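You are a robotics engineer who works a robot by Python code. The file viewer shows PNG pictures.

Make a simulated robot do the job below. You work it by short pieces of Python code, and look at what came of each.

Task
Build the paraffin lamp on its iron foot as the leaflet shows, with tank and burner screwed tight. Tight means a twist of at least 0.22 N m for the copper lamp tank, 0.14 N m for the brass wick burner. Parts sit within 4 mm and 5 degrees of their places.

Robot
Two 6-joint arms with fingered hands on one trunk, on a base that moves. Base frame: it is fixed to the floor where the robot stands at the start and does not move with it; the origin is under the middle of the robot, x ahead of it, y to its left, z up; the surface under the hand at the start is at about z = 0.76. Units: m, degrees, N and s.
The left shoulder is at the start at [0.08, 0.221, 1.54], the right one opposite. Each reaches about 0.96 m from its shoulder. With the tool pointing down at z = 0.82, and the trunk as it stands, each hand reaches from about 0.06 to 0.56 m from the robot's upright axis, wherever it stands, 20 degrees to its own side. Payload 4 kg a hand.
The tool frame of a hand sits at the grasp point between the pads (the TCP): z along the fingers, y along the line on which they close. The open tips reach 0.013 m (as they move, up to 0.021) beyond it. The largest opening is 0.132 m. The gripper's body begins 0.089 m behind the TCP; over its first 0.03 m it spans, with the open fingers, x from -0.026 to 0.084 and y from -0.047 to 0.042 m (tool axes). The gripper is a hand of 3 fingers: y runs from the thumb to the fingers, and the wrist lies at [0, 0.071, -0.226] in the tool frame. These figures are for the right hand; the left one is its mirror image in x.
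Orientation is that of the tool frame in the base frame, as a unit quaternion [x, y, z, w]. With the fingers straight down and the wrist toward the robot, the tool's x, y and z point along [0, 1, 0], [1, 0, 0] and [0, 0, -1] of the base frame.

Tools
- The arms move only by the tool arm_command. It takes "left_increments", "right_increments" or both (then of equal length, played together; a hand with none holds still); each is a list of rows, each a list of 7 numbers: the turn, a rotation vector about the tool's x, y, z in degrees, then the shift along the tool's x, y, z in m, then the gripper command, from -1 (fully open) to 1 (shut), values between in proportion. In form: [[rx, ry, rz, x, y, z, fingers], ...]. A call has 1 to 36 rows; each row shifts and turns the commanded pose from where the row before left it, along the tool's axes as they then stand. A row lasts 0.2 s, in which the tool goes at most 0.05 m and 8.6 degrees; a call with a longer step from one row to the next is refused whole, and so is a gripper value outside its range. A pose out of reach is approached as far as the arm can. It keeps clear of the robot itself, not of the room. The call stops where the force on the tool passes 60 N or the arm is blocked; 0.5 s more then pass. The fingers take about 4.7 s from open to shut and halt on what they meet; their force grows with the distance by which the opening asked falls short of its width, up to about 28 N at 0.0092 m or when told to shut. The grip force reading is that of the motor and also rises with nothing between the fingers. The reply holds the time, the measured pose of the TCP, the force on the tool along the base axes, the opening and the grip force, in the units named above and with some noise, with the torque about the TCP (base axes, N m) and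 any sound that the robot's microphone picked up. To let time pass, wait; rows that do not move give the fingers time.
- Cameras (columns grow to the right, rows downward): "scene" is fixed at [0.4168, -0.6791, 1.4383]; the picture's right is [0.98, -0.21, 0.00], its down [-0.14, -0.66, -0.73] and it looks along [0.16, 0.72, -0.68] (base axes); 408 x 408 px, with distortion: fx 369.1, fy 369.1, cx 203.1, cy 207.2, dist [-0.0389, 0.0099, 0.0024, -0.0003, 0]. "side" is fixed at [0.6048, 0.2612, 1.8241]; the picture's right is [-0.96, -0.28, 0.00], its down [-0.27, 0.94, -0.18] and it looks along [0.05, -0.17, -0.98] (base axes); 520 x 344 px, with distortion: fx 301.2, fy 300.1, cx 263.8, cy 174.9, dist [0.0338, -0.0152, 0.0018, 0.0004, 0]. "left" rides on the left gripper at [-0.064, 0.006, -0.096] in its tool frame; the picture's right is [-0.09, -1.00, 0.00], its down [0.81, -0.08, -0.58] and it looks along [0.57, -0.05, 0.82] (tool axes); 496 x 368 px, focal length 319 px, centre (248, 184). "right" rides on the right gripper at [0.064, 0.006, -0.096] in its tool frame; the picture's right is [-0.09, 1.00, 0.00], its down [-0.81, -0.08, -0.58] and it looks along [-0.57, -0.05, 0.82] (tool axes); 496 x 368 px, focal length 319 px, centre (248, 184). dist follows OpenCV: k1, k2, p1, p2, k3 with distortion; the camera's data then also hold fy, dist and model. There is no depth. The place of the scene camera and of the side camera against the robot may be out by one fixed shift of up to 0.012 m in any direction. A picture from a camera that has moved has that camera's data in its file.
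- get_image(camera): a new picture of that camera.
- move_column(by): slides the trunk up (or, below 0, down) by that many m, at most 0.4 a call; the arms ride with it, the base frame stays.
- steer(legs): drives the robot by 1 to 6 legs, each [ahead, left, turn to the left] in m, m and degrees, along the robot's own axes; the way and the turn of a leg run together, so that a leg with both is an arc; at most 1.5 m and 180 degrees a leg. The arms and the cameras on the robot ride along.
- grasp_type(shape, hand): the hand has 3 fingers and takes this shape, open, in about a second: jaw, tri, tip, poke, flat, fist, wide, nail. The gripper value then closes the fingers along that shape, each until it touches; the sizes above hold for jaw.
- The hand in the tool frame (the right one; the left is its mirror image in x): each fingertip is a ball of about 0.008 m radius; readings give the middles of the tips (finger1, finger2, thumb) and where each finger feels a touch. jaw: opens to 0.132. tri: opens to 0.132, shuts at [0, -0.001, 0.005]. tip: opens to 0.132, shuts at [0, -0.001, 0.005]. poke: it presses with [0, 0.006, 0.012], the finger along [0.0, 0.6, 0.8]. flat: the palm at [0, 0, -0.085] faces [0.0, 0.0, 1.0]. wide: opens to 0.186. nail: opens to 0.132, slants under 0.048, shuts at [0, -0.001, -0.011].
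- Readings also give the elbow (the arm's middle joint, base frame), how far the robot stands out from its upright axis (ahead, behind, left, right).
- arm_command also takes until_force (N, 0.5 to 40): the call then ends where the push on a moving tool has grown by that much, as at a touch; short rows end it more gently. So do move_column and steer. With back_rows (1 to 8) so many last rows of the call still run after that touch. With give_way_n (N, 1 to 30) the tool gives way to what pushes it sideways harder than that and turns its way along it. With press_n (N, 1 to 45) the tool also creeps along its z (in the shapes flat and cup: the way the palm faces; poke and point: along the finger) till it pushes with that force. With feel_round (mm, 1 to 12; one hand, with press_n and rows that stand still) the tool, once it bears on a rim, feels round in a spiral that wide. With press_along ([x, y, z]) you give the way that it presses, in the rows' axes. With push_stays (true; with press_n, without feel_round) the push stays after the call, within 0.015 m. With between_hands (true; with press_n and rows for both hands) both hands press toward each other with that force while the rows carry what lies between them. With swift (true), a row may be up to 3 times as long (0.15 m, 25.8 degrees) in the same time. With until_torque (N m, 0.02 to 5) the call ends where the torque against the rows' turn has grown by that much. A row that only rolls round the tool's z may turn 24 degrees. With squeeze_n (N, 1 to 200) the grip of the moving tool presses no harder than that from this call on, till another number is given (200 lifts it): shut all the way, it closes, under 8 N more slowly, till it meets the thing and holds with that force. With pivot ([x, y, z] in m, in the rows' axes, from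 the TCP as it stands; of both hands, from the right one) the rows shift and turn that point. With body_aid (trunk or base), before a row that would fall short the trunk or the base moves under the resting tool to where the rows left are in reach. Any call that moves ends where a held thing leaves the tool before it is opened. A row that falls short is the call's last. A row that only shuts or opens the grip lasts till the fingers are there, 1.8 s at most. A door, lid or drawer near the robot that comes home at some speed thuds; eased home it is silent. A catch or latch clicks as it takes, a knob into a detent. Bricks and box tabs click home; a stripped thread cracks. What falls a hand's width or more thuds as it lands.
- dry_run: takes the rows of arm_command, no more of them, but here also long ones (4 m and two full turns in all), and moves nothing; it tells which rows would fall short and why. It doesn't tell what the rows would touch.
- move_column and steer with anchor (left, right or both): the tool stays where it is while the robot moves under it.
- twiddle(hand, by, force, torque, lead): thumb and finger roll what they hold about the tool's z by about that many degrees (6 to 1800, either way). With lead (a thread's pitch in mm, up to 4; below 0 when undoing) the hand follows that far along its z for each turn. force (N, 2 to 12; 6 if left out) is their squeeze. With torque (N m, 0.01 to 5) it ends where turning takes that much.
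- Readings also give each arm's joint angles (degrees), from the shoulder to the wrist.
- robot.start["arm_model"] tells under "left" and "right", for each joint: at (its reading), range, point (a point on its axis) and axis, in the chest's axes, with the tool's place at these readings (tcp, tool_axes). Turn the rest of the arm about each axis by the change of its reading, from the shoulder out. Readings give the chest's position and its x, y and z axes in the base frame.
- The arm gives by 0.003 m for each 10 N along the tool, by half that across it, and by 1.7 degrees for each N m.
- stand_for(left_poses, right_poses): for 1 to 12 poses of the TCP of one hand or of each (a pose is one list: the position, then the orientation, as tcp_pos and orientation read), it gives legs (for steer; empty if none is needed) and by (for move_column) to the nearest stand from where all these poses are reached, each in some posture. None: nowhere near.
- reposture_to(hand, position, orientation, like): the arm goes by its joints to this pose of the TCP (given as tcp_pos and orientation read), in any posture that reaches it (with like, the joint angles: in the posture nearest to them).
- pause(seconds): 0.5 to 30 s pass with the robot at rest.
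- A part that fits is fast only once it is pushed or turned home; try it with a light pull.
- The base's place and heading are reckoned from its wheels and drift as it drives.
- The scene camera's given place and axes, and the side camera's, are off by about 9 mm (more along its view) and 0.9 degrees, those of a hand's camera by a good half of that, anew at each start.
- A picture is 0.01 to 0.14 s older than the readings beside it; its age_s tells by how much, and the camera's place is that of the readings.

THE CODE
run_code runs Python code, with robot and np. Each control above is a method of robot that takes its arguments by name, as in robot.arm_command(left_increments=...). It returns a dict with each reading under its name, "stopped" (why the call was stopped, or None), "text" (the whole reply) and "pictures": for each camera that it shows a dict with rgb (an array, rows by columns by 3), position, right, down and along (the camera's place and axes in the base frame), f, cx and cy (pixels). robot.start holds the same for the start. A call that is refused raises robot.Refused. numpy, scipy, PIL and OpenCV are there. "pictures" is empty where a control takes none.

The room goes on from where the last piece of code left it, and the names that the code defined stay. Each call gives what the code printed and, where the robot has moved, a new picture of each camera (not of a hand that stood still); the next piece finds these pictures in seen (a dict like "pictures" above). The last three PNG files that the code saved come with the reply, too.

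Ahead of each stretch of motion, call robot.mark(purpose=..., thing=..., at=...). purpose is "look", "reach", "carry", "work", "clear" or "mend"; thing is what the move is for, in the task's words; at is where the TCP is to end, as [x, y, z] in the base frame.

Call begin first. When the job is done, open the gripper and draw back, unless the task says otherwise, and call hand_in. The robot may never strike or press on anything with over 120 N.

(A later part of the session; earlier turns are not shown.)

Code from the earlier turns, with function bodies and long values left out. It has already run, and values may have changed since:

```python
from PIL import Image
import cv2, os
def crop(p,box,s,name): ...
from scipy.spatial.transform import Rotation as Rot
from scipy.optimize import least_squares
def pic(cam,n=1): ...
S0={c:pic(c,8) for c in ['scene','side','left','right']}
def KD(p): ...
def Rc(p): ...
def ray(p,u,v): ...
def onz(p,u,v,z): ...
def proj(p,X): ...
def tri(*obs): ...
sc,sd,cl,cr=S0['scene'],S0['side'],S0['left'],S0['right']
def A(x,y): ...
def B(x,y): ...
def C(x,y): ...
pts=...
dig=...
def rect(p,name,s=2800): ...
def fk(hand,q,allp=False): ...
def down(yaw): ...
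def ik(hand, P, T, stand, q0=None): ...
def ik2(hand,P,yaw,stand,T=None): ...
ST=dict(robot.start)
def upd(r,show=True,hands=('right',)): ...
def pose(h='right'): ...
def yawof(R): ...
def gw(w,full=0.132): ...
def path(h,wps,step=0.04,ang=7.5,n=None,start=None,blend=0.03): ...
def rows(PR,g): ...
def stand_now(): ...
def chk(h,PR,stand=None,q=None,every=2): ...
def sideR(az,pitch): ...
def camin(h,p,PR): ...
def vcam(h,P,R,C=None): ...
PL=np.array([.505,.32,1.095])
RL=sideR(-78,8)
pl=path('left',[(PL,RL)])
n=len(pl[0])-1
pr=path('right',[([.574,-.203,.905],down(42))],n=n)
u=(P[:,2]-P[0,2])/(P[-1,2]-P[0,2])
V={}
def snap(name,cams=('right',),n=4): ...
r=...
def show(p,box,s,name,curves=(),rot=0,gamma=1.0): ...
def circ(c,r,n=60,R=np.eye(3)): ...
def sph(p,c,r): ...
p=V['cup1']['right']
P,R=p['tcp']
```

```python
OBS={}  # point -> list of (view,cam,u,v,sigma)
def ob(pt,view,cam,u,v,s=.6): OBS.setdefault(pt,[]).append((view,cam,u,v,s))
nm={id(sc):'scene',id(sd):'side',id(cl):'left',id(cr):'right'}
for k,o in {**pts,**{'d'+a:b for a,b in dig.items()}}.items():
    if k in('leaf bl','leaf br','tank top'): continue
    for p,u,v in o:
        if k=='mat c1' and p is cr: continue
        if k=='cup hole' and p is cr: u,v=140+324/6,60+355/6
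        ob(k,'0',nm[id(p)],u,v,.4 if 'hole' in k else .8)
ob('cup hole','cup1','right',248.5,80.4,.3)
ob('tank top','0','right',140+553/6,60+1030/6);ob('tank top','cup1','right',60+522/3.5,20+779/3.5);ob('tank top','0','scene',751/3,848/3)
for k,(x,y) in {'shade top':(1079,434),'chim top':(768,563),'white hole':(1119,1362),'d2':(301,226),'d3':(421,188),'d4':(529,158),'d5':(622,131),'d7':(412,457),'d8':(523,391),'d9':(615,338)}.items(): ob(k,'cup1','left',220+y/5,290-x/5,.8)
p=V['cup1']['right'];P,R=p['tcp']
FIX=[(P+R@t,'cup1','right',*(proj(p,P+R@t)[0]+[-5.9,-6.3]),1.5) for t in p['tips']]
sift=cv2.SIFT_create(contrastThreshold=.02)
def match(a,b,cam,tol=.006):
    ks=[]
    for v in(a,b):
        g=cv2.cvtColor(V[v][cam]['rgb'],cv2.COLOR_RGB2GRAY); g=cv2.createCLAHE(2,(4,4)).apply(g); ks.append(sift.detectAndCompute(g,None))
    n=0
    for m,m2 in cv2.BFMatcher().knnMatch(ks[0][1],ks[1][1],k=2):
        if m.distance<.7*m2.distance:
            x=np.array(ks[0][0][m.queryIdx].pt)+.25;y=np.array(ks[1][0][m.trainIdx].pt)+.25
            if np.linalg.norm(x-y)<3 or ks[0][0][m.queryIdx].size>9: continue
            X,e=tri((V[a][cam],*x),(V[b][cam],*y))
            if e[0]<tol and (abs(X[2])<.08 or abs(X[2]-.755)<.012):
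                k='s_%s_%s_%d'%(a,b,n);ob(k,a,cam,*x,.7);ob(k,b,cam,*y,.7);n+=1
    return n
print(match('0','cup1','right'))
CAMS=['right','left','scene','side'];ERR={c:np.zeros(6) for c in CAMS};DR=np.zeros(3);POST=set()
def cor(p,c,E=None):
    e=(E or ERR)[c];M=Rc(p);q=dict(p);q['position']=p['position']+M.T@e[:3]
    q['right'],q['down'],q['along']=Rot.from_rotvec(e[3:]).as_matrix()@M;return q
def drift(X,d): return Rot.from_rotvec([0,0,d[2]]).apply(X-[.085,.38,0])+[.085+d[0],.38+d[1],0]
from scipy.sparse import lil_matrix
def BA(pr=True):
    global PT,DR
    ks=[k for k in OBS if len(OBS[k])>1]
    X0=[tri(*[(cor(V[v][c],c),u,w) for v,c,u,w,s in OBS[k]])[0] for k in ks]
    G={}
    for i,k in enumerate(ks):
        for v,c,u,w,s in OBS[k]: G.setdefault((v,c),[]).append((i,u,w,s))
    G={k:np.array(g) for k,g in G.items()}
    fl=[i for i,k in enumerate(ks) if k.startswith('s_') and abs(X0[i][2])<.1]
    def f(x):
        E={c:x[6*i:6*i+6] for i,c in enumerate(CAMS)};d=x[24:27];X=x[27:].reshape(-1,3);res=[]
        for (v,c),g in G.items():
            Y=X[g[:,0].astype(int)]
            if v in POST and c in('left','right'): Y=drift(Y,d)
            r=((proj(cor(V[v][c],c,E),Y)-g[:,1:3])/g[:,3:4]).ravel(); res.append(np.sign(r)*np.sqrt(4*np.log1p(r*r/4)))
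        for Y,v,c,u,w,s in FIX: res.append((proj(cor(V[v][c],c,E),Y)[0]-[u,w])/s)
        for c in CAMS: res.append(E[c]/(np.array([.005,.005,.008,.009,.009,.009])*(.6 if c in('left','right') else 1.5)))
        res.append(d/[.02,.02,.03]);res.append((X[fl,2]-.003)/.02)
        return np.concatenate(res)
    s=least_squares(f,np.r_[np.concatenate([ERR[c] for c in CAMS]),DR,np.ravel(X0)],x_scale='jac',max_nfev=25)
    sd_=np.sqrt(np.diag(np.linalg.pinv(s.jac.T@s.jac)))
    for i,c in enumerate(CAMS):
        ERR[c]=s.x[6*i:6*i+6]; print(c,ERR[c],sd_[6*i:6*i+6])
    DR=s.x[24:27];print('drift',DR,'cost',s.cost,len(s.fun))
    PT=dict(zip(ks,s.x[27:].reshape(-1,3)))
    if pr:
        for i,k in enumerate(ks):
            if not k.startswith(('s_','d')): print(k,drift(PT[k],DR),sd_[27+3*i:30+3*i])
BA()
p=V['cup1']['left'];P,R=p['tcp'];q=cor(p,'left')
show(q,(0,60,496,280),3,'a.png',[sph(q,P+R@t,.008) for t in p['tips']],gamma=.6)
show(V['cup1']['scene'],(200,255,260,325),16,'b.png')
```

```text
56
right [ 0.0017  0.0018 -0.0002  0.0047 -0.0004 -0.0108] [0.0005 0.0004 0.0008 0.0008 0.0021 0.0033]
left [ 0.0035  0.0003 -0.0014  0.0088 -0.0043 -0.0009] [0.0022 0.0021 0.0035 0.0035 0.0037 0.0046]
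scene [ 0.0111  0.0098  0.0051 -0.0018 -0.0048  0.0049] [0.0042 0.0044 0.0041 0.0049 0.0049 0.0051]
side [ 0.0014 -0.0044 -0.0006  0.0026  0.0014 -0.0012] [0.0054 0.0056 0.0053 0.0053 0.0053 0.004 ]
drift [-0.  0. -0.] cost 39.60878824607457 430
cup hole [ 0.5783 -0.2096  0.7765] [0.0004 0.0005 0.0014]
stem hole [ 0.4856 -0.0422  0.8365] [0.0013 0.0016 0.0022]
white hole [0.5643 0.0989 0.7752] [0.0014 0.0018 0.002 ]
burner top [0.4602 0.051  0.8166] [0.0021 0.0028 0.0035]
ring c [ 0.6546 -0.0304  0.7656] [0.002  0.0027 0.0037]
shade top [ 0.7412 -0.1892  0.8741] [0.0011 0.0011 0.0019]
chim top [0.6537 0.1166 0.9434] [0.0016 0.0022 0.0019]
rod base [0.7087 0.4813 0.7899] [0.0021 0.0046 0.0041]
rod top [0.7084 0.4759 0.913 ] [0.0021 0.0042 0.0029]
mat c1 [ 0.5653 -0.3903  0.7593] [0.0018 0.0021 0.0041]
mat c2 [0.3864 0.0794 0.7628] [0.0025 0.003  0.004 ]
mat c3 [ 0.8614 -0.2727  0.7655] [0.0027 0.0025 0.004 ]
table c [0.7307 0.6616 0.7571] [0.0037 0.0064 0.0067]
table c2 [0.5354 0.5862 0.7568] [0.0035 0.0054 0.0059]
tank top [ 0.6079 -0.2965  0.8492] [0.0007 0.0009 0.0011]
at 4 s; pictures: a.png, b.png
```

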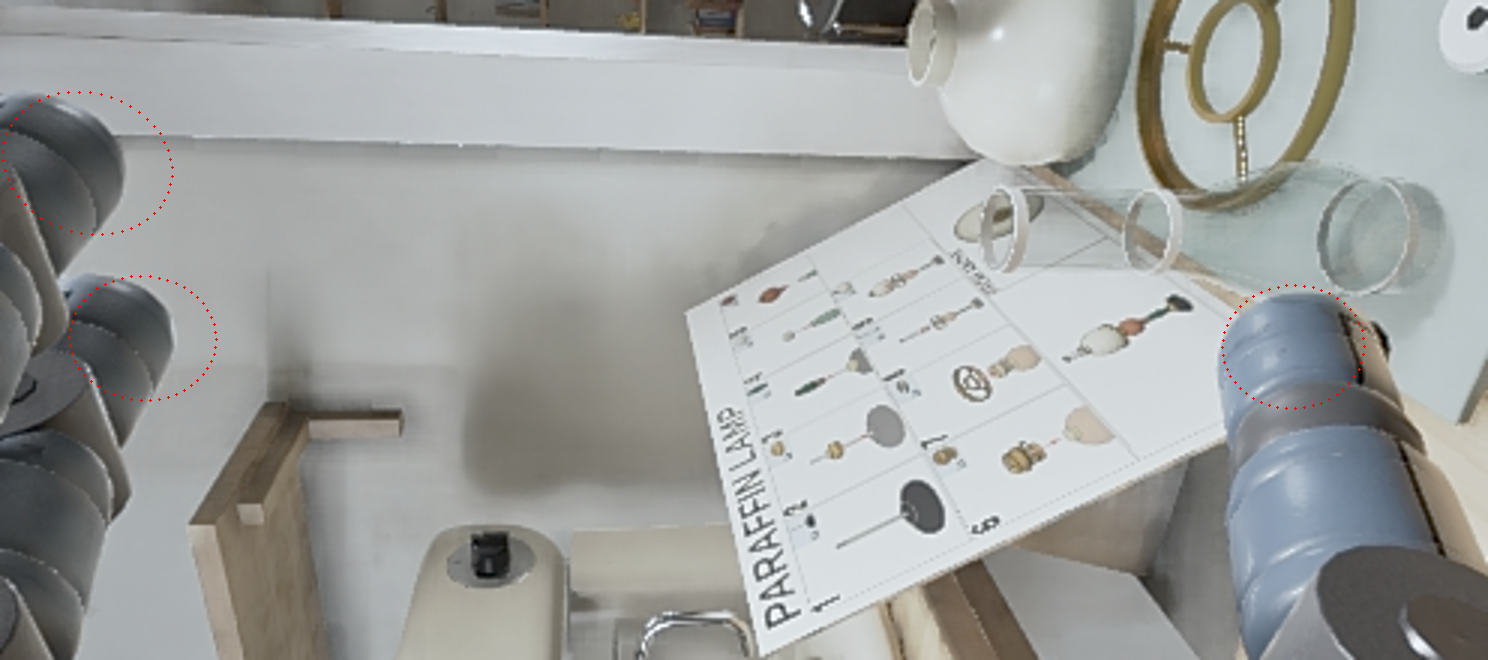

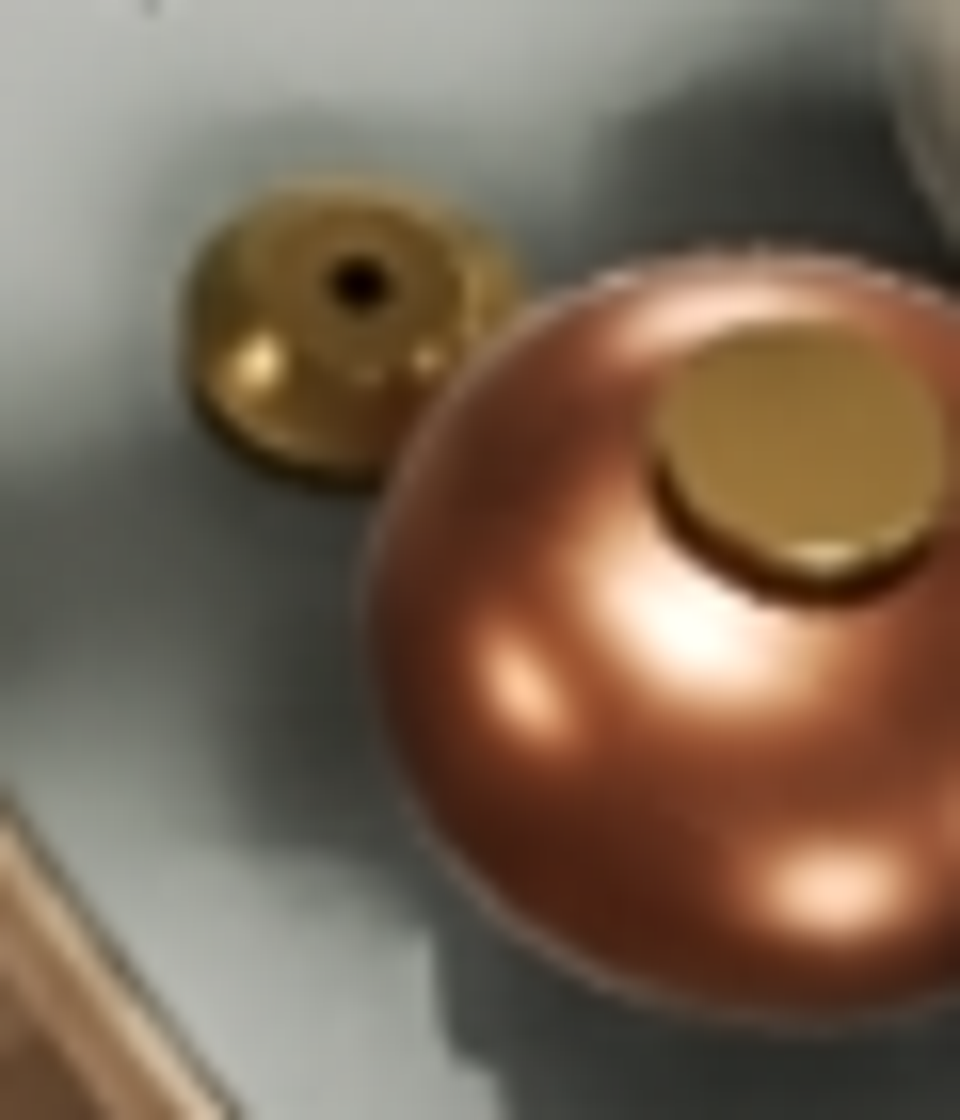

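```python
robot.mark(purpose='reach',thing='brass cup',at=[.578,-.210,.775])
r=upd(robot.move_column(by=-0.11),hands=('left','right'));print(ST['chest position'])
v=snap('cup2',('right','left'))
q=cor(v['right'],'right');show(q,(80,20,420,280),3.5,'a.png',[circ(PT['cup hole'],.0045),circ(PT['cup hole']-[0,0,.011],.025)],gamma=.7)
show(v['left'],(180,0,496,290),4,'b.png',rot=-1)
p=V['0']['right'];P,R=p['tcp'];q=cor(p,'right')
show(q,(0,60,496,280),3,'c.png',[sph(q,P+R@t,.008) for t in p['tips']],gamma=.6)
print([camin('right',V[k]['right'],V[k]['right']['tcp'])[0] for k in V])
```

```text
stopped: None clock 6.5
left [0.5033 0.3186 0.9847] yaw -80.0 z [ 0.206 -0.969 -0.14 ] F [0.1, 0.3, -0.6] M [0.05, 0.0, 0.0] w 0.1319 gf 0.0
  tips [[-0.0119, 0.0739, 0.0051], [0.012, 0.0739, 0.0048], [-0.0005, -0.0742, 0.0043]] q [39.2, 16.2, 0.0, 80.5, 40.3, -112.7, -106.6]
right [ 0.573  -0.2041  0.7957] yaw 42.1 z [-0.     0.004 -1.   ] F [0.0, 1.0, 0.5] M [0.0, 0.02, -0.01] w 0.075 gf 0.0
  tips [[0.0119, 0.046, 0.0056], [-0.0122, 0.0464, 0.006], [0.0003, -0.0459, 0.0042]] q [-6.7, 29.7, 0.0, 49.0, -23.3, -111.1, -37.5]
[0.0032, 0.0022, 1.4361]
[array([ 0.0642,  0.0064, -0.0964]), array([ 0.0638,  0.0032, -0.0962]), array([ 0.0643,  0.0059, -0.096 ])]
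at 7 s; pictures: scene, right, left, side, a.png, b.png, c.png
```

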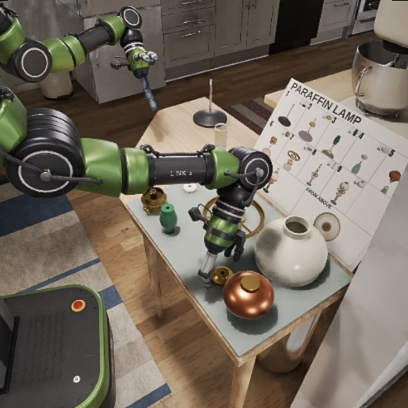

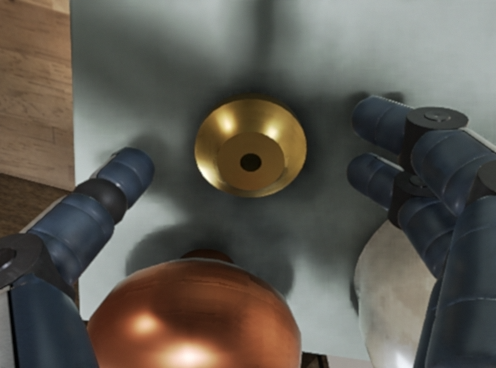

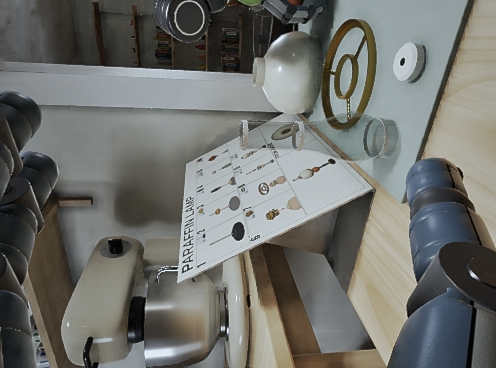

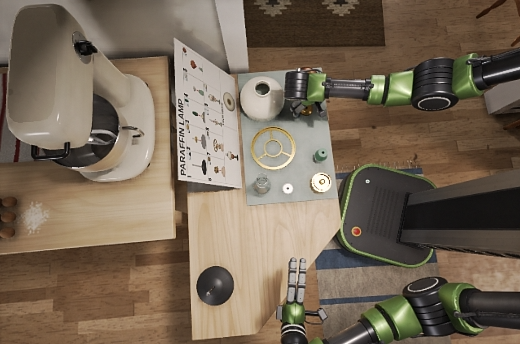

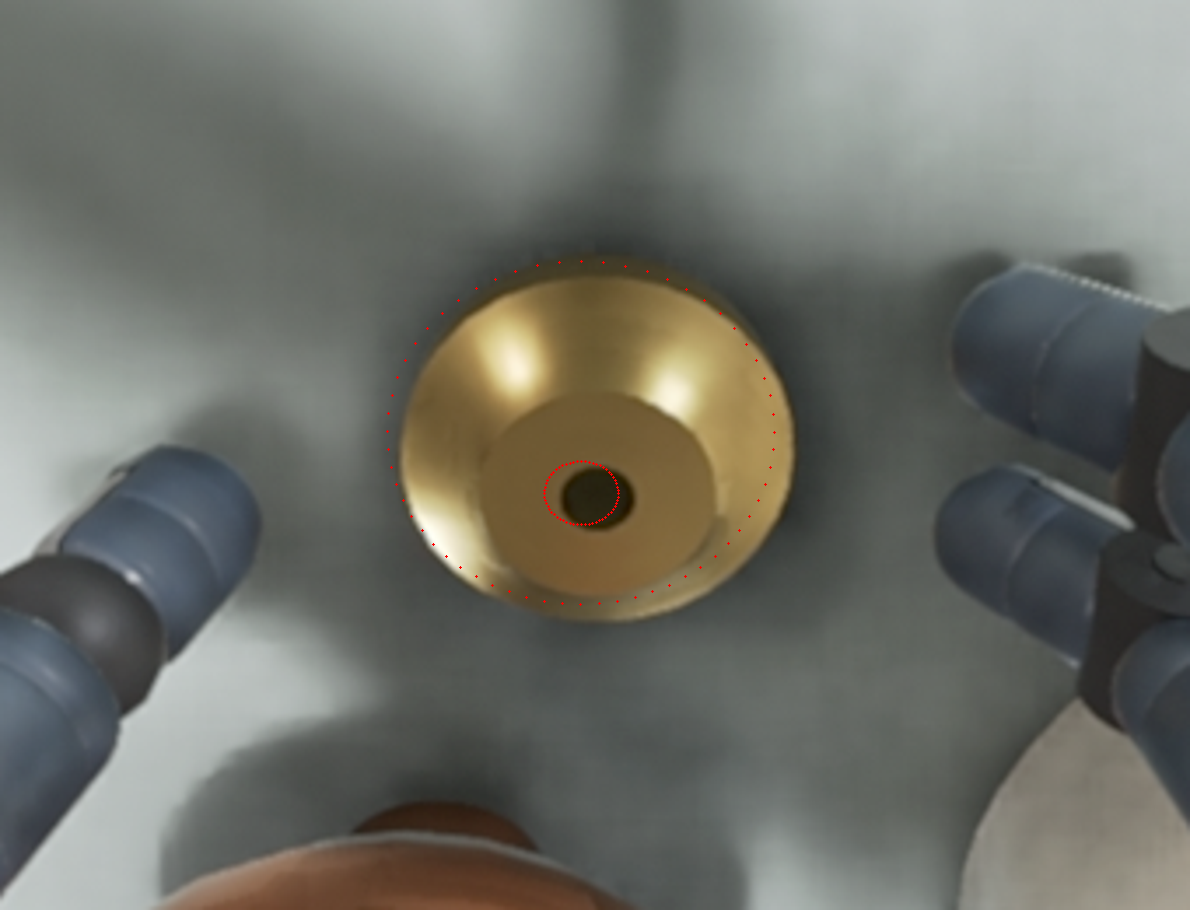

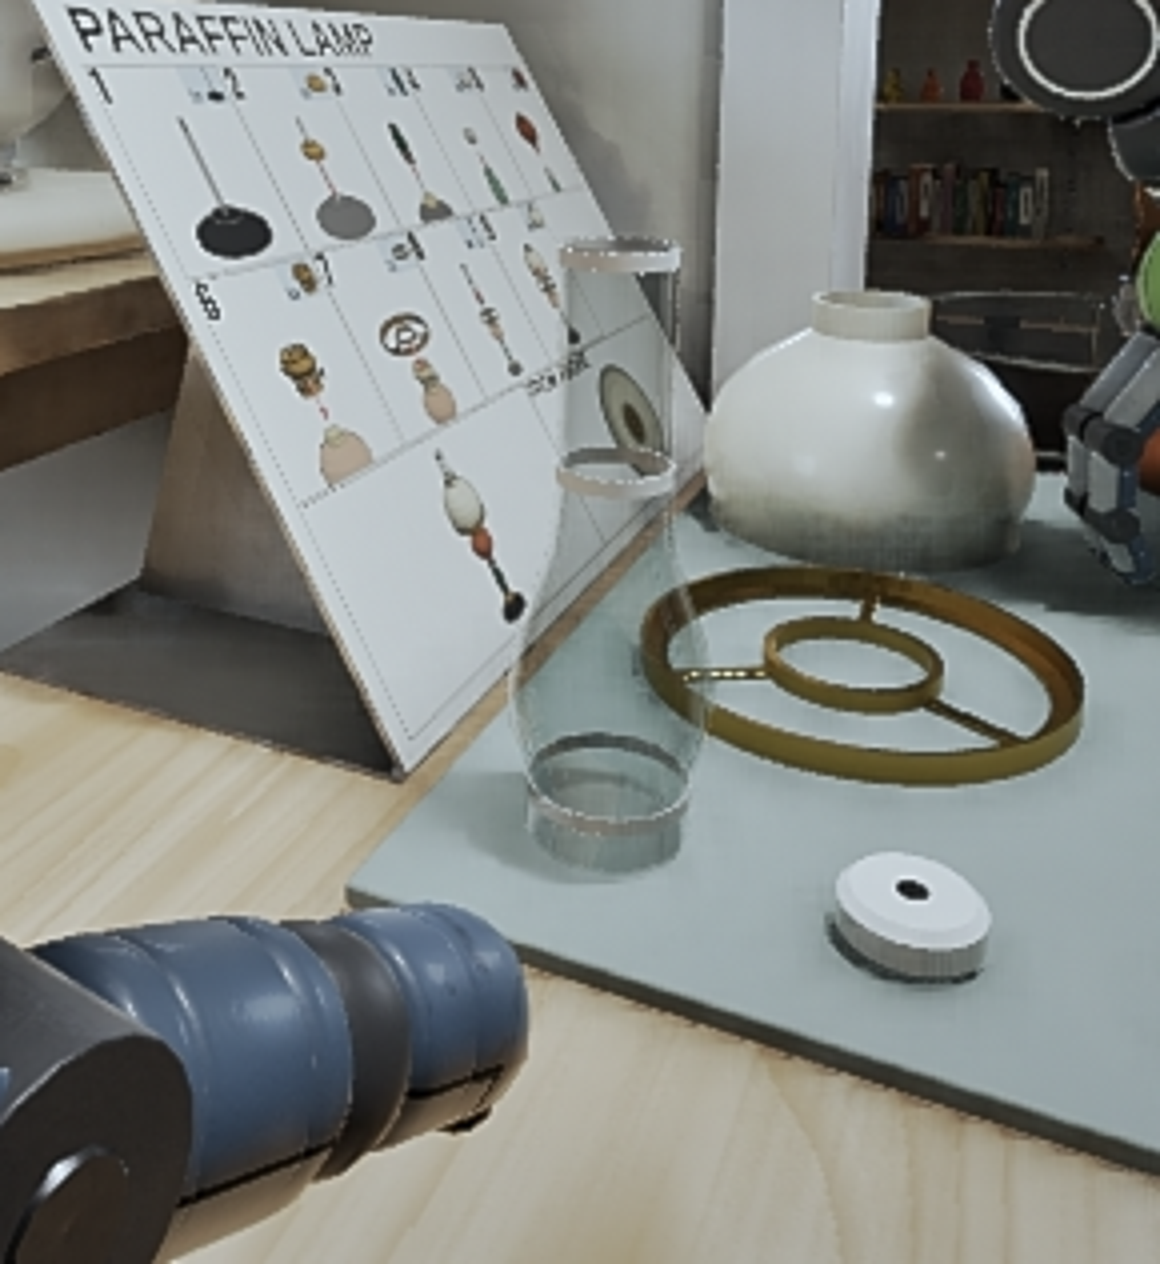

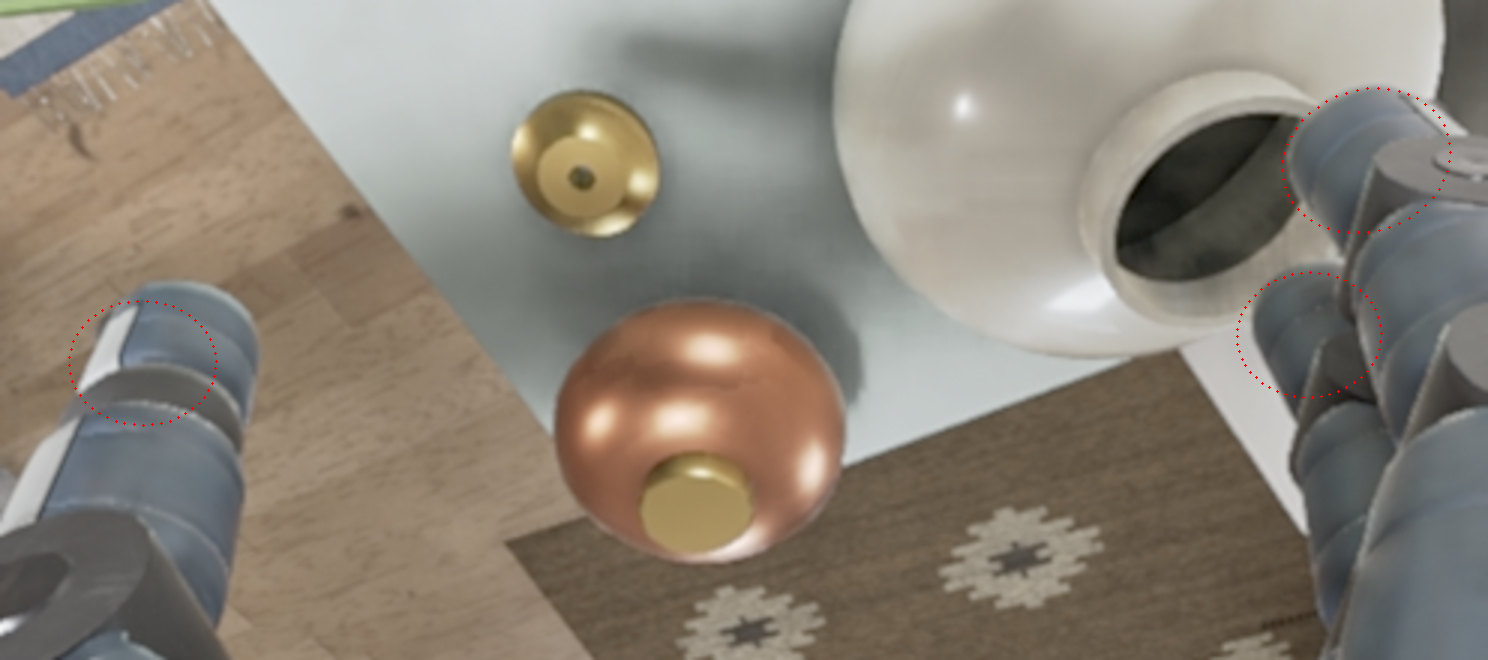

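```python
def ortho(M): U,_,W=np.linalg.svd(M); return U@W
Ms=[camin('right',V[k]['right'],V[k]['right']['tcp'])[1] for k in V]+[np.diag([-1,1,1])@camin('left',V[k]['left'],V[k]['left']['tcp'])[1]@np.diag([-1,1,1]) for k in V]
Mr=ortho(np.mean(Ms,0));print(Mr,np.std(Ms,0).max())
print([camin('left',V[k]['left'],V[k]['left']['tcp'])[0] for k in V])
CAM0={'right':(np.array([.064,.006,-.096]),Mr),'left':(np.array([-.064,.006,-.096]),np.diag([-1,1,1])@Mr@np.diag([-1,1,1]))}
def tcpof(p,h='right'):
    t,M=CAM0[h];R=ortho(Rc(p).T@M);return p['position']-R@t,R
def cpose(h='right'): return tcpof(robot.get_image(camera=h)['pictures'][h],h)
for k in V: print(k,tcpof(V[k]['right'])[0],tcpof(V[k]['right'])[1][:,2],tcpof(V[k]['left'],'left')[0])
p=V['cup1']['right'];P,R=tcpof(p)
FIX=[(P+R@t,*f[1:5],2.0) for t,f in zip(p['tips'],FIX[:3])]
ob('cup hole','cup2','right',80+598/3.5,20+498.5/3.5,.4)
for k,(x,y) in {'shade top':(871,299),'chim top':(620,245),'white hole':(912,890),'d2':(235,85),'d3':(339,83),'d7':(327,270),'ring c':(853,655)}.items(): ob(k,'cup2','left',180+y/4,290-x/4,.8)
print(match('cup1','cup2','right'),match('0','cup2','right'))
BA()
for nme,k,h in[('a.png','0','right'),('b.png','cup2','right'),('c.png','cup2','left')]:
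    p=V[k][h];P,R=tcpof(p,h);q=cor(p,h)
    show(q,(0,60,496,280),3,nme,[sph(q,P+R@t,.008) for t in p['tips']]+[circ(PT['cup hole'],.0045),circ(PT['cup hole']-[0,0,.009],.025),circ(PT['cup hole']-[0,0,.014],.025)],gamma=.6)
```

```text
[[-0.0927  0.9957  0.0004]
 [-0.8142 -0.0755 -0.5756]
 [-0.5731 -0.0537  0.8177]] 0.0016344263377132619
[array([-0.0628,  0.0056, -0.096 ]), array([-0.0623,  0.0072, -0.0972]), array([-0.0621,  0.0064, -0.0977])]
0 [ 0.6355 -0.1496  0.9718] [-0.001  0.001 -1.   ] [0.7278 0.2221 1.0117]
cup1 [ 0.5708 -0.2046  0.9069] [-0.      0.0014 -1.    ] [0.5045 0.3211 1.0944]
cup2 [ 0.5728 -0.2041  0.7957] [-0.      0.0036 -1.    ] [0.5047 0.3205 0.9852]
76 5
right [-0.002   0.0031 -0.0024  0.0047 -0.004  -0.0093] [0.0005 0.0005 0.001  0.0008 0.0021 0.0032]
left [ 0.0045 -0.0002  0.0016  0.0069 -0.0024  0.0034] [0.0021 0.002  0.0029 0.0032 0.0035 0.0037]
scene [ 0.0102  0.0072  0.0097 -0.001  -0.0051 -0.0002] [0.0041 0.0043 0.0038 0.0048 0.0047 0.005 ]
side [ 0.0003 -0.0033  0.0041 -0.0002 -0.0011 -0.0045] [0.0053 0.0056 0.0049 0.0053 0.0052 0.0037]
drift [ 0. -0. -0.] cost 133.51045561252383 851
cup hole [ 0.5766 -0.2095  0.7816] [0.0004 0.0004 0.0009]
stem hole [ 0.4854 -0.0424  0.8399] [0.0013 0.0016 0.0021]
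white hole [0.5639 0.0976 0.7787] [0.0013 0.0017 0.0017]
burner top [0.4606 0.0502 0.8202] [0.0021 0.0027 0.0034]
ring c [ 0.6533 -0.0317  0.7701] [0.0014 0.002  0.0019]
shade top [ 0.7385 -0.1886  0.8766] [0.001  0.0011 0.0018]
chim top [0.6527 0.1155 0.9449] [0.0015 0.0021 0.0016]
rod base [0.7093 0.4762 0.7917] [0.0019 0.0043 0.004 ]
rod top [0.7087 0.4719 0.9121] [0.0019 0.004  0.0027]
mat c1 [ 0.5629 -0.3885  0.7643] [0.0018 0.0021 0.004 ]
mat c2 [0.3873 0.0786 0.7671] [0.0024 0.003  0.0038]
mat c3 [ 0.8569 -0.2729  0.7689] [0.0026 0.0024 0.0039]
table c [0.7309 0.6546 0.7603] [0.0035 0.0059 0.0065]
table c2 [0.537  0.5805 0.7608] [0.0033 0.005  0.0057]
tank top [ 0.6051 -0.2965  0.8531] [0.0007 0.0009 0.0012]
at 7 s; pictures: a.png, b.png, c.png
```

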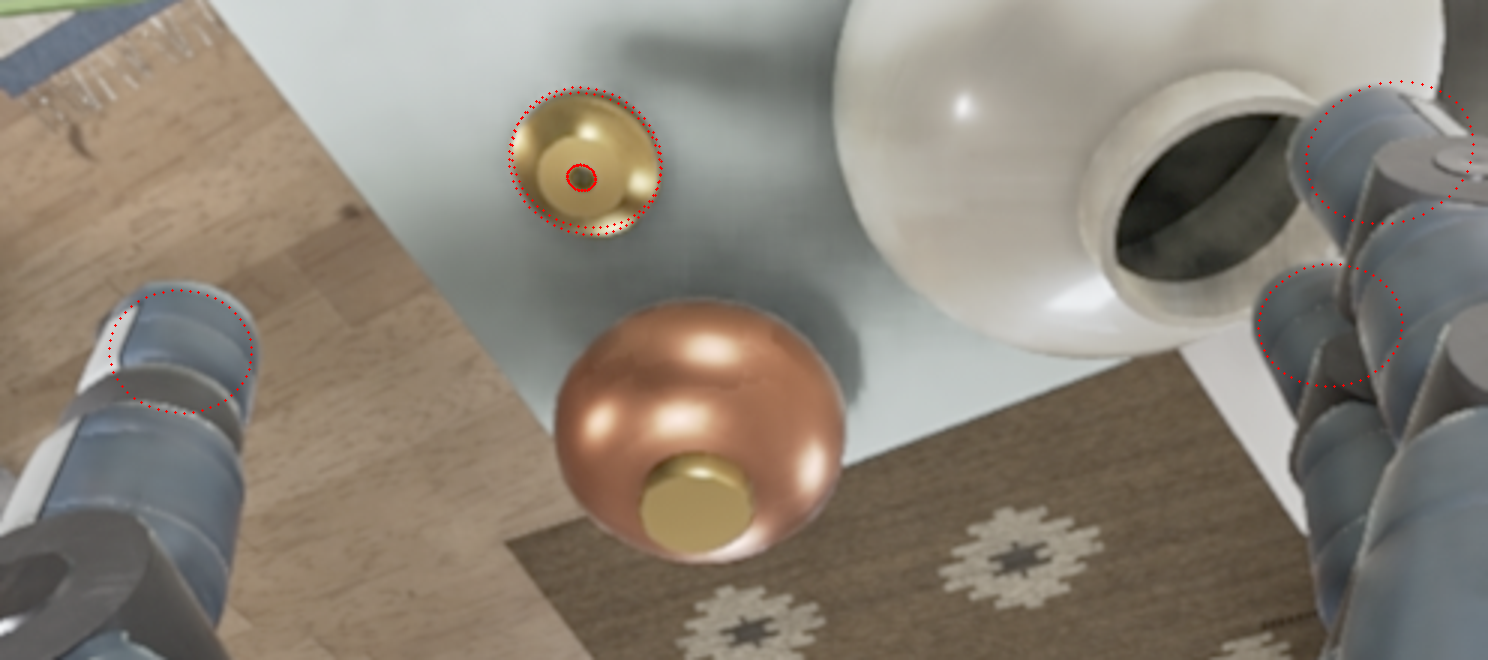

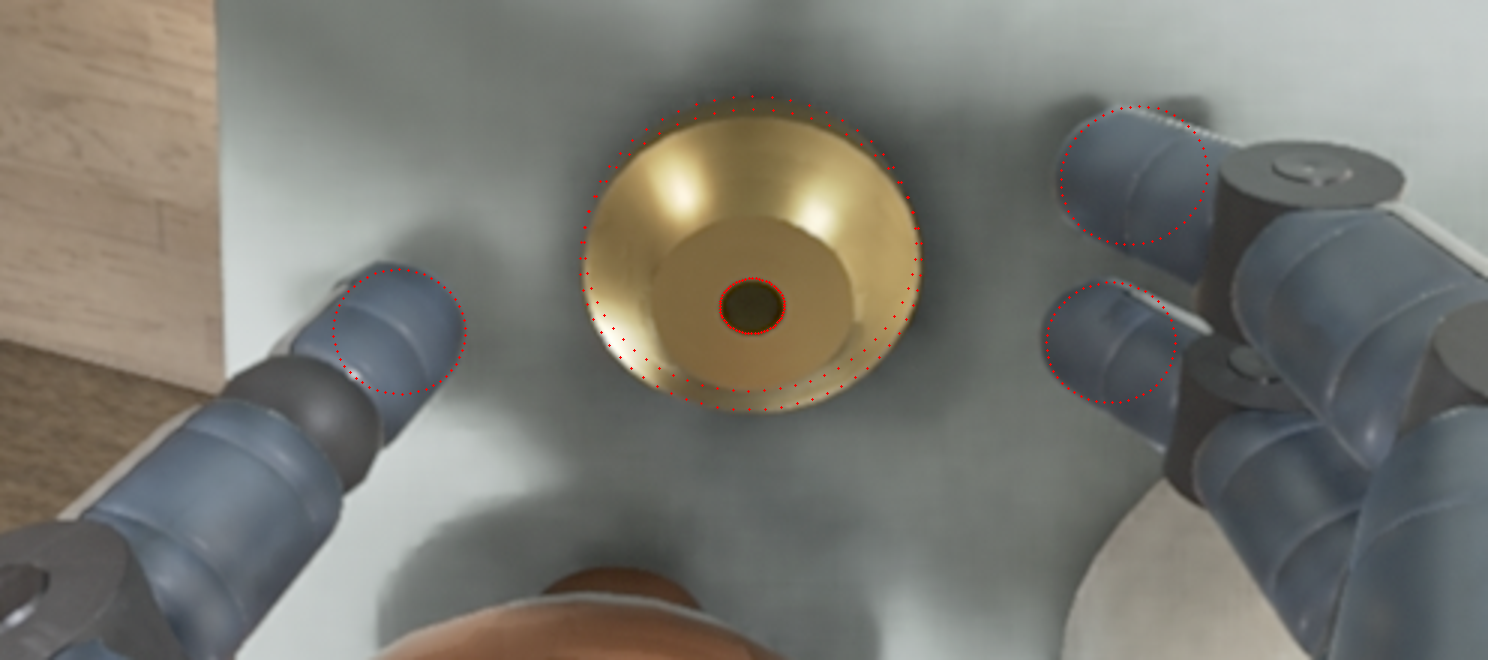

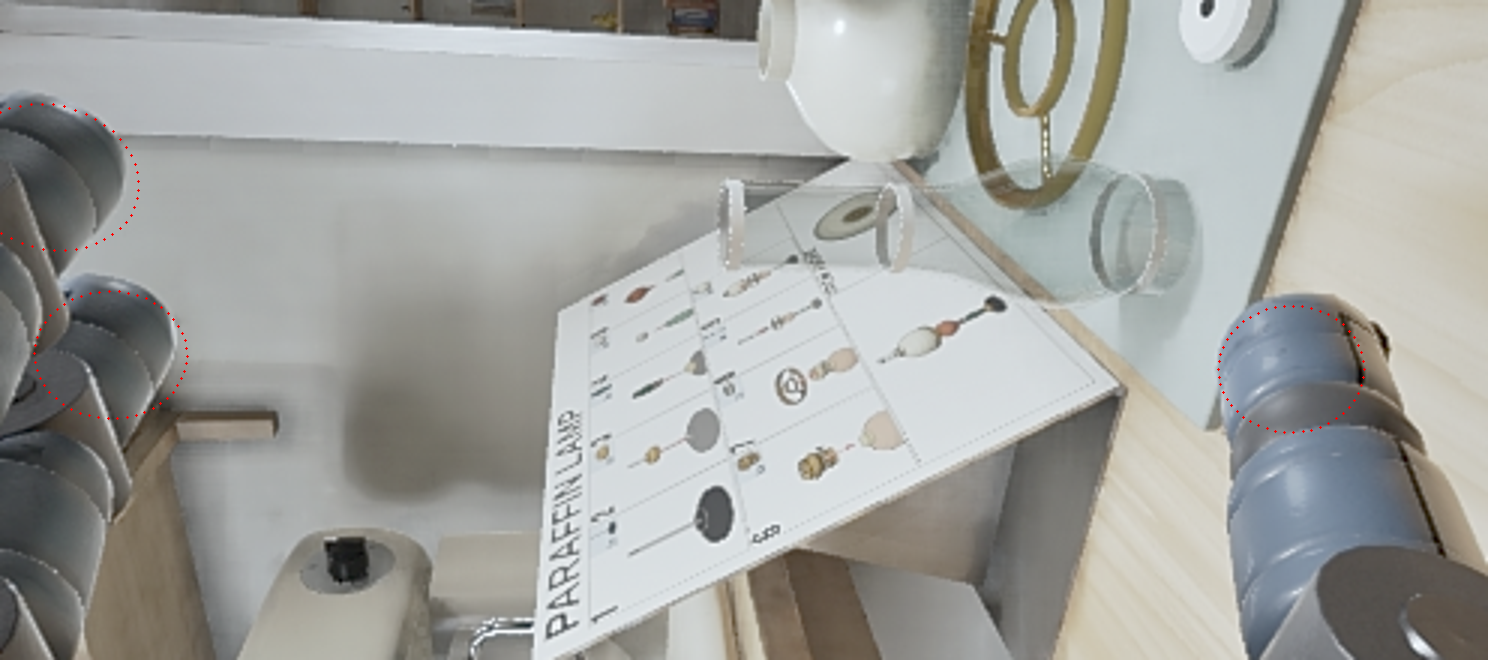

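```python
def pic(cam,n=1):
    ps=[robot.get_image(camera=cam)['pictures'][cam] for i in range(n)]
    q=dict(ps[-1]);q['rgb']=np.clip(np.mean([p['rgb'] for p in ps],0)+.5,0,255).astype(np.uint8)
    U=np.unique(np.array([np.r_[p['position'],Rc(p).ravel()] for p in ps]),axis=0);q['samples']=U[:,:3]
    m=U.mean(0);q['position']=m[:3];q['right'],q['down'],q['along']=ortho(m[3:].reshape(3,3));return q
def Rx(a): return Rot.from_euler('x',a,degrees=True).as_matrix()
Rg=down(42)@Rx(-1.0)
st=(np.array([.5727,-.2038,.7962]),cpose()[1])
c=np.array([.5766,-.2093,0])-.001*Rg[:,1]*[1,1,0]
pr=path('right',[(c+[0,0,.787],Rg),(c+[0,0,.775],Rg)],step=.002,ang=1,start=st)
r=upd(robot.arm_command(right_increments=rows(pr,gw(.060)),until_force=2.5));print(r['text'])
v=snap('cup3',n=6);print(v['right']['samples'],tcpof(r['pictures']['right'])[0],tcpof(v['right'])[0])
```

```text
stopped: stopped in row 11 (right hand): the force on the tool changed by as much as was asked; the commanded pose now lies on the row's line, as far along as the tool got clock 9.2
right [ 0.5756 -0.2085  0.7818] yaw 42.1 z [ 0.013  0.005 -1.   ] F [0.7, -0.1, 2.5] M [-0.05, 0.08, -0.02] w 0.0594 gf 0.0
  tips [[0.0111, 0.0385, 0.005], [-0.011, 0.0387, 0.005], [-0.0004, -0.0392, 0.0037]] q [-6.0, 30.5, 0.0, 45.5, -23.2, -107.6, -36.7]
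  extra {'right_touch': [None, None, [0.0024, -0.0432, 0.0139]], "right joints allow a turn about the tool's z of": [210.0, -130.0], 'stopped in row 11 (right hand)': "the force on the tool changed by as much as was asked; the commanded pose now lies on the row's line, as far along as the tool got"}
clock: 9.2
left_tcp_pos: [0.5036, 0.3187, 0.9842]
left_orientation: [0.751, 0.077, 0.07, 0.652]
left_ft_force: [0.6, -0.5, 0.7]
left_moment: [-0.01, -0.02, 0.0]
left_width: 0.1319
left_grip_force: 0.2
left_shape: jaw
left_fingertips: [[-0.0119, 0.0739, 0.0051], [0.012, 0.0739, 0.0048], [-0.0005, -0.0742, 0.0043]]
left_joint angles: [39.2, 16.2, 0.0, 80.4, 40.3, -112.7, -106.7]
left_elbow: [0.1882, 0.3102, 1.0798]
right_tcp_pos: [0.5756, -0.2085, 0.7818]
right_orientation: [0.406, 0.914, 0.005, 0.005]
right_ft_force: [0.7, -0.1, 2.5]
right_moment: [-0.05, 0.08, -0.02]
right_width: 0.0594
right_grip_force: 0.0
right_shape: jaw
right_fingertips: [[0.0111, 0.0385, 0.005], [-0.011, 0.0387, 0.005], [-0.0004, -0.0392, 0.0037]]
right_touch: [-, -, [0.0024, -0.0432, 0.0139]]
right_joint angles: [-6.0, 30.5, 0.0, 45.5, -23.2, -107.6, -36.7]
right_elbow: [0.3007, -0.1953, 1.1248]
right joints allow a turn about the tool's z of: [210.0, -130.0]
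trunk travel left (down, up): [-0.683, 0.157]
robot x, y, heading: [0.0014, -0.0019, 0.3]
stands out: [0.684, 0.29, 0.594, 0.298]
chest position: [0.0034, 0.0023, 1.4361]
chest axes: [[1.0, 0.0, -0.0027], [0.0, 1.0, -0.0008], [0.0027, 0.0008, 1.0]]
stopped in row 11 (right hand): the force on the tool changed by as much as was asked; the commanded pose now lies on the row's line, as far along as the tool got
Traceback (most recent call last):
  File "code15", line 13, in <module>
    v=snap('cup3',n=6);print(v['right']['samples'],tcpof(r['pictures']['right'])[0],tcpof(v['right'])[0])
                                                         ~~~~~~~~~~~~~^^^^^^^^^
KeyError: 'right'
at 9 s; pictures: scene, right, side
```

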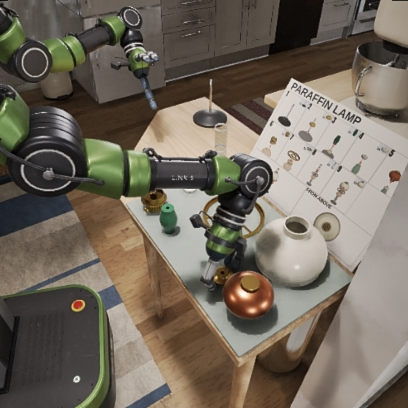

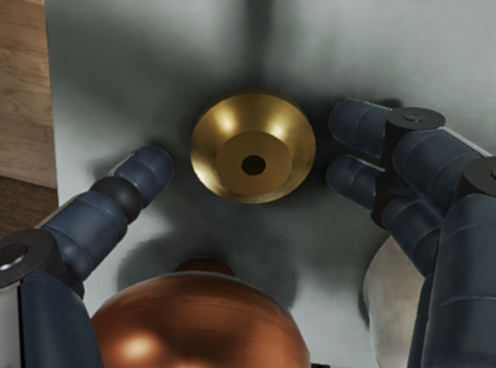

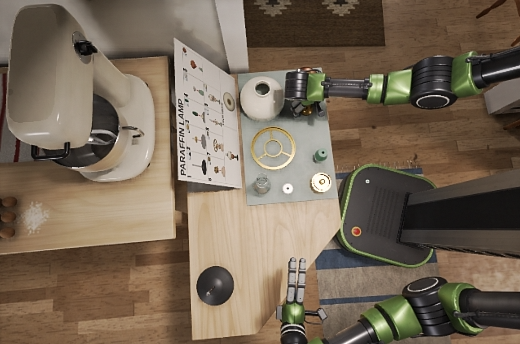

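```python
print(v['right']['samples'],tcpof(v['right'])[0])
r=upd(robot.arm_command(right_increments=[[0,0,0,0,0,0,1]],squeeze_n=10))
v=snap('cup4',n=6);print(v['right']['samples'],tcpof(v['right'])[0])
q=cor(v['right'],'right');show(q,(120,50,400,250),4,'a.png',[circ(PT['cup hole'],.0045),circ(PT['cup hole']-[0,0,.009],.025)],gamma=.7)
```

```text
[[ 0.5375 -0.1577  0.8786]] [ 0.5773 -0.2086  0.7828]
stopped: None clock 11.0
right [ 0.5751 -0.2087  0.7822] yaw 42.2 z [ 0.016  0.006 -1.   ] F [-0.9, -0.8, 2.5] M [-0.02, 0.05, 0.01] w 0.0402 gf 4.7
  tips [[0.0124, 0.0271, 0.0054], [-0.0129, 0.0258, 0.0048], [-0.0003, -0.0281, 0.0036]] q [-6.0, 30.3, 0.0, 45.8, -23.2, -107.6, -36.8]
  extra {'left_mean force': [0.07, 0.06, -0.09], 'right_mean force': [-0.36, -0.23, 2.11], 'right_touch': [[0.0087, 0.0223, 0.0071], [-0.009, 0.0216, 0.0077], [-0.0004, -0.0229, 0.0079]], "right joints allow a turn about the tool's z of": [210.0, -130.0]}
[[ 0.5361 -0.1583  0.8787]] [ 0.5761 -0.2092  0.783 ]
at 11 s; pictures: scene, right, side, a.png
```

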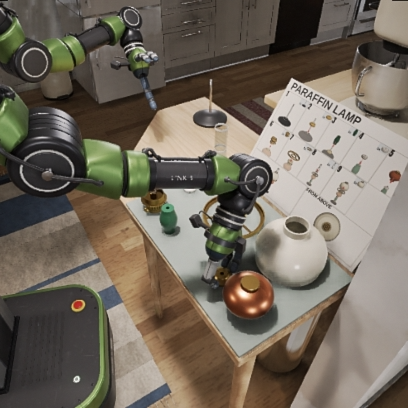

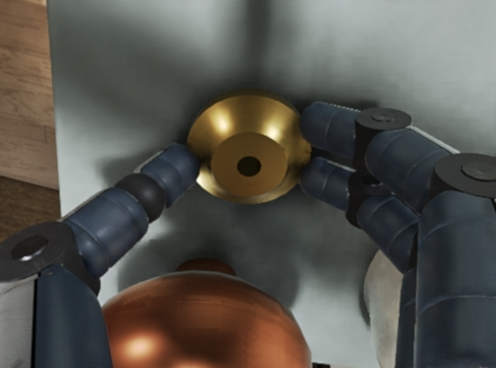

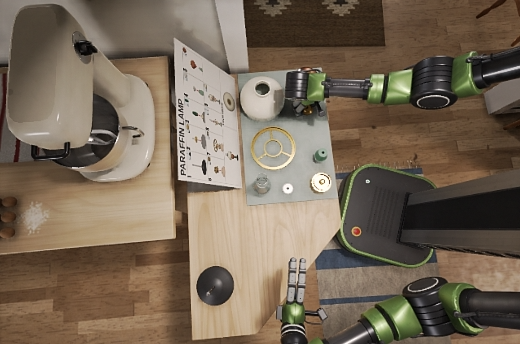

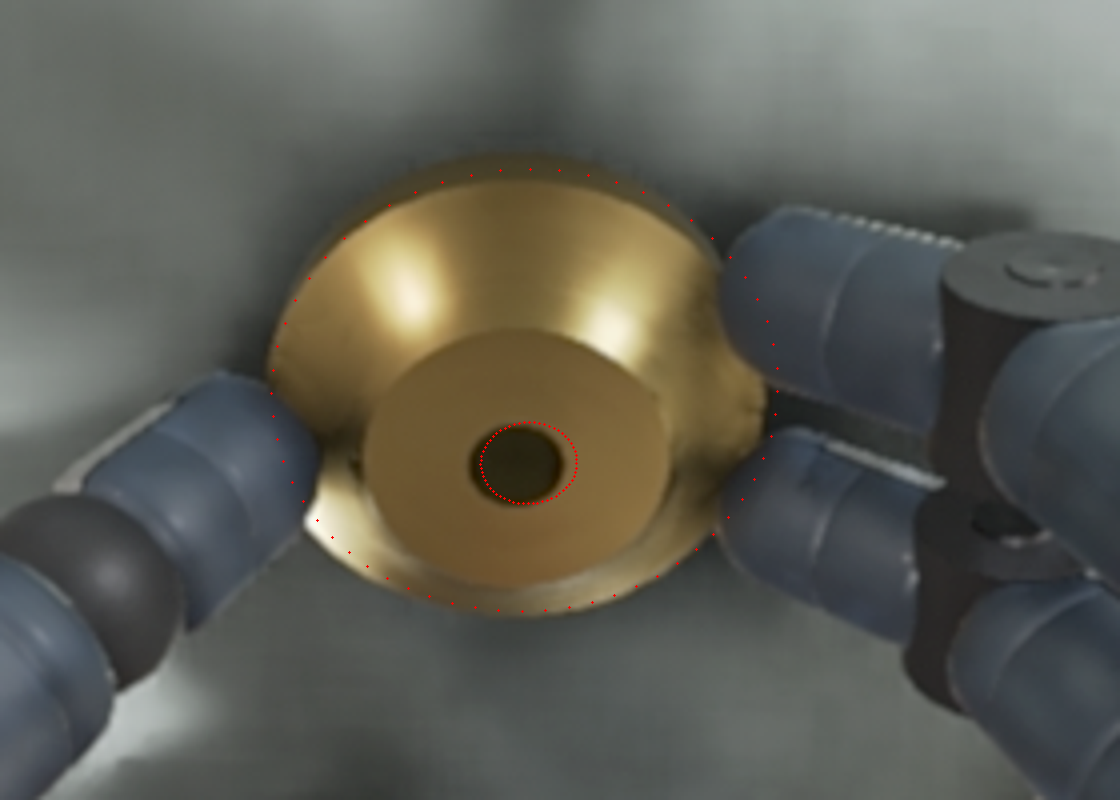

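```python
robot.mark(purpose='carry',thing='brass cup',at=[.709,.474,.93])
P,R=cpose()
pr=path('right',[(P+[0,0,.022],R)],step=.005,start=(P,R))
r=upd(robot.arm_command(right_increments=[[0,0,0,0,0,0,1]]+rows(pr,1)))
v=snap('cup5',('right','left'));print(tcpof(v['right'])[0])
q=cor(v['right'],'right');show(q,(120,50,400,250),4,'a.png',[],gamma=.7)
```

```text
stopped: stopped in row 6 (right hand): the held thing left the tool; the commanded pose is now the measured one clock 12.7
right [ 0.5755 -0.2094  0.7996] yaw 42.2 z [ 0.017  0.008 -1.   ] F [0.3, 0.0, 0.6] M [-0.01, 0.04, 0.0] w 0.0216 gf 0.0
  tips [[0.0121, 0.0181, 0.0048], [-0.0118, 0.0175, 0.0053], [-0.0005, -0.0185, 0.0043]] q [-6.0, 28.8, 0.0, 51.3, -23.7, -111.3, -38.4]
  extra {"right joints allow a turn about the tool's z of": [20.0, -130.0], 'stopped in row 6 (right hand)': 'the held thing left the tool; the commanded pose is now the measured one'}
[ 0.5765 -0.208   0.8008]
at 13 s; pictures: scene, right, side, a.png
```

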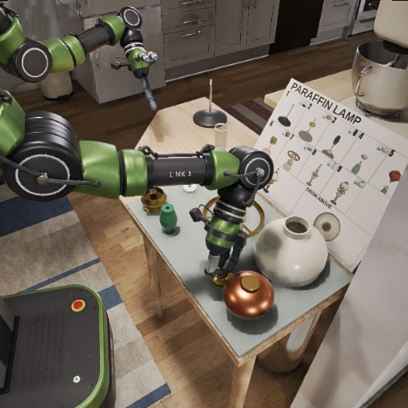

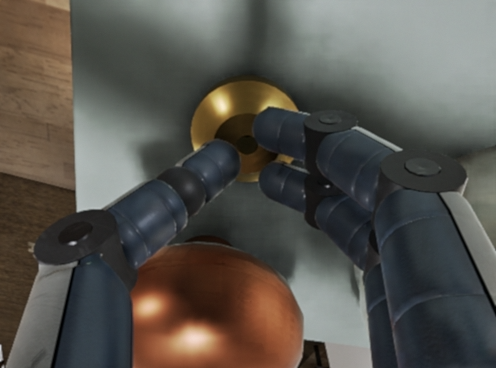

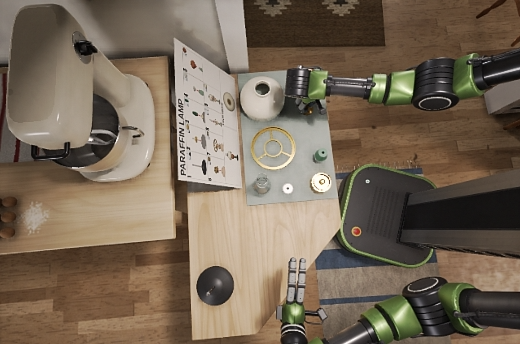

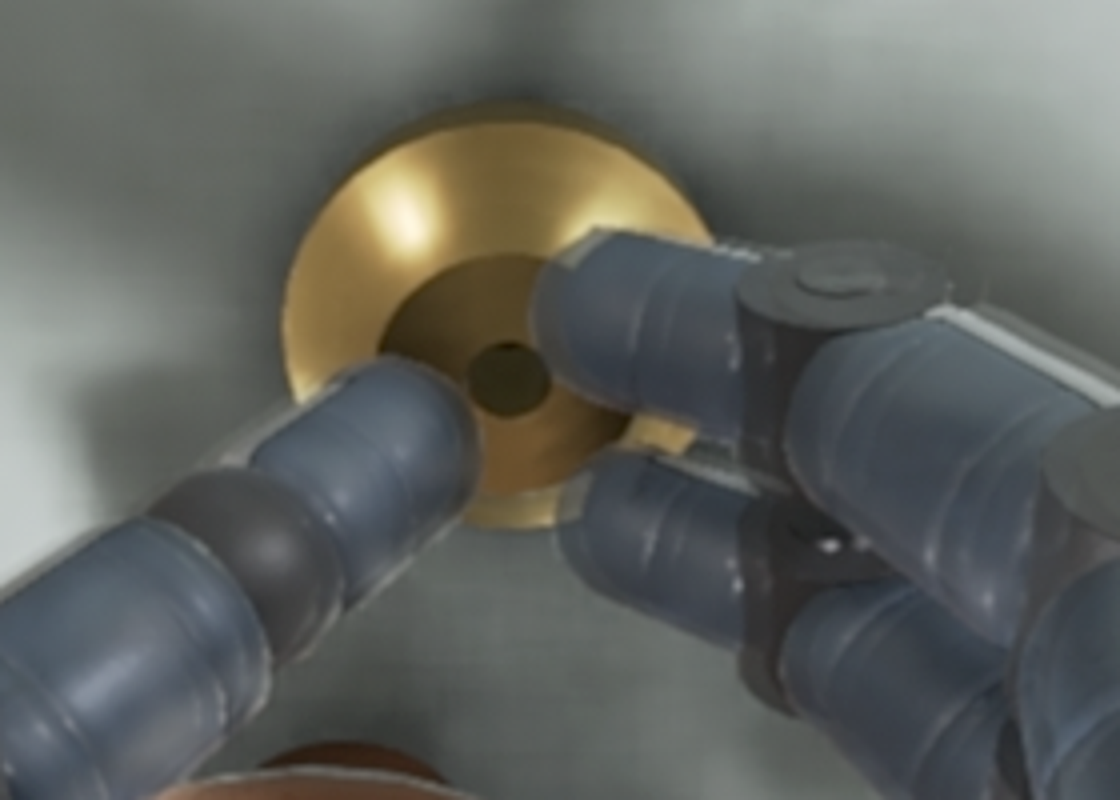

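```python
c=PT['shade top']
for nme,k,h in[('a.png','cup1','right'),('b.png','cup2','left')]:
    q=cor(V[k][h],h)
    show(q,(200,0,496,300),3.5,nme,[circ([c[0],c[1],z],r_,90) for z,r_ in[(.767,.071),(.805,.077),(c[2],.027),(c[2]-.015,.027)]],gamma=.8,rot=-1 if h=='left' else 0)
```

```text
at 13 s; pictures: a.png, b.png
```

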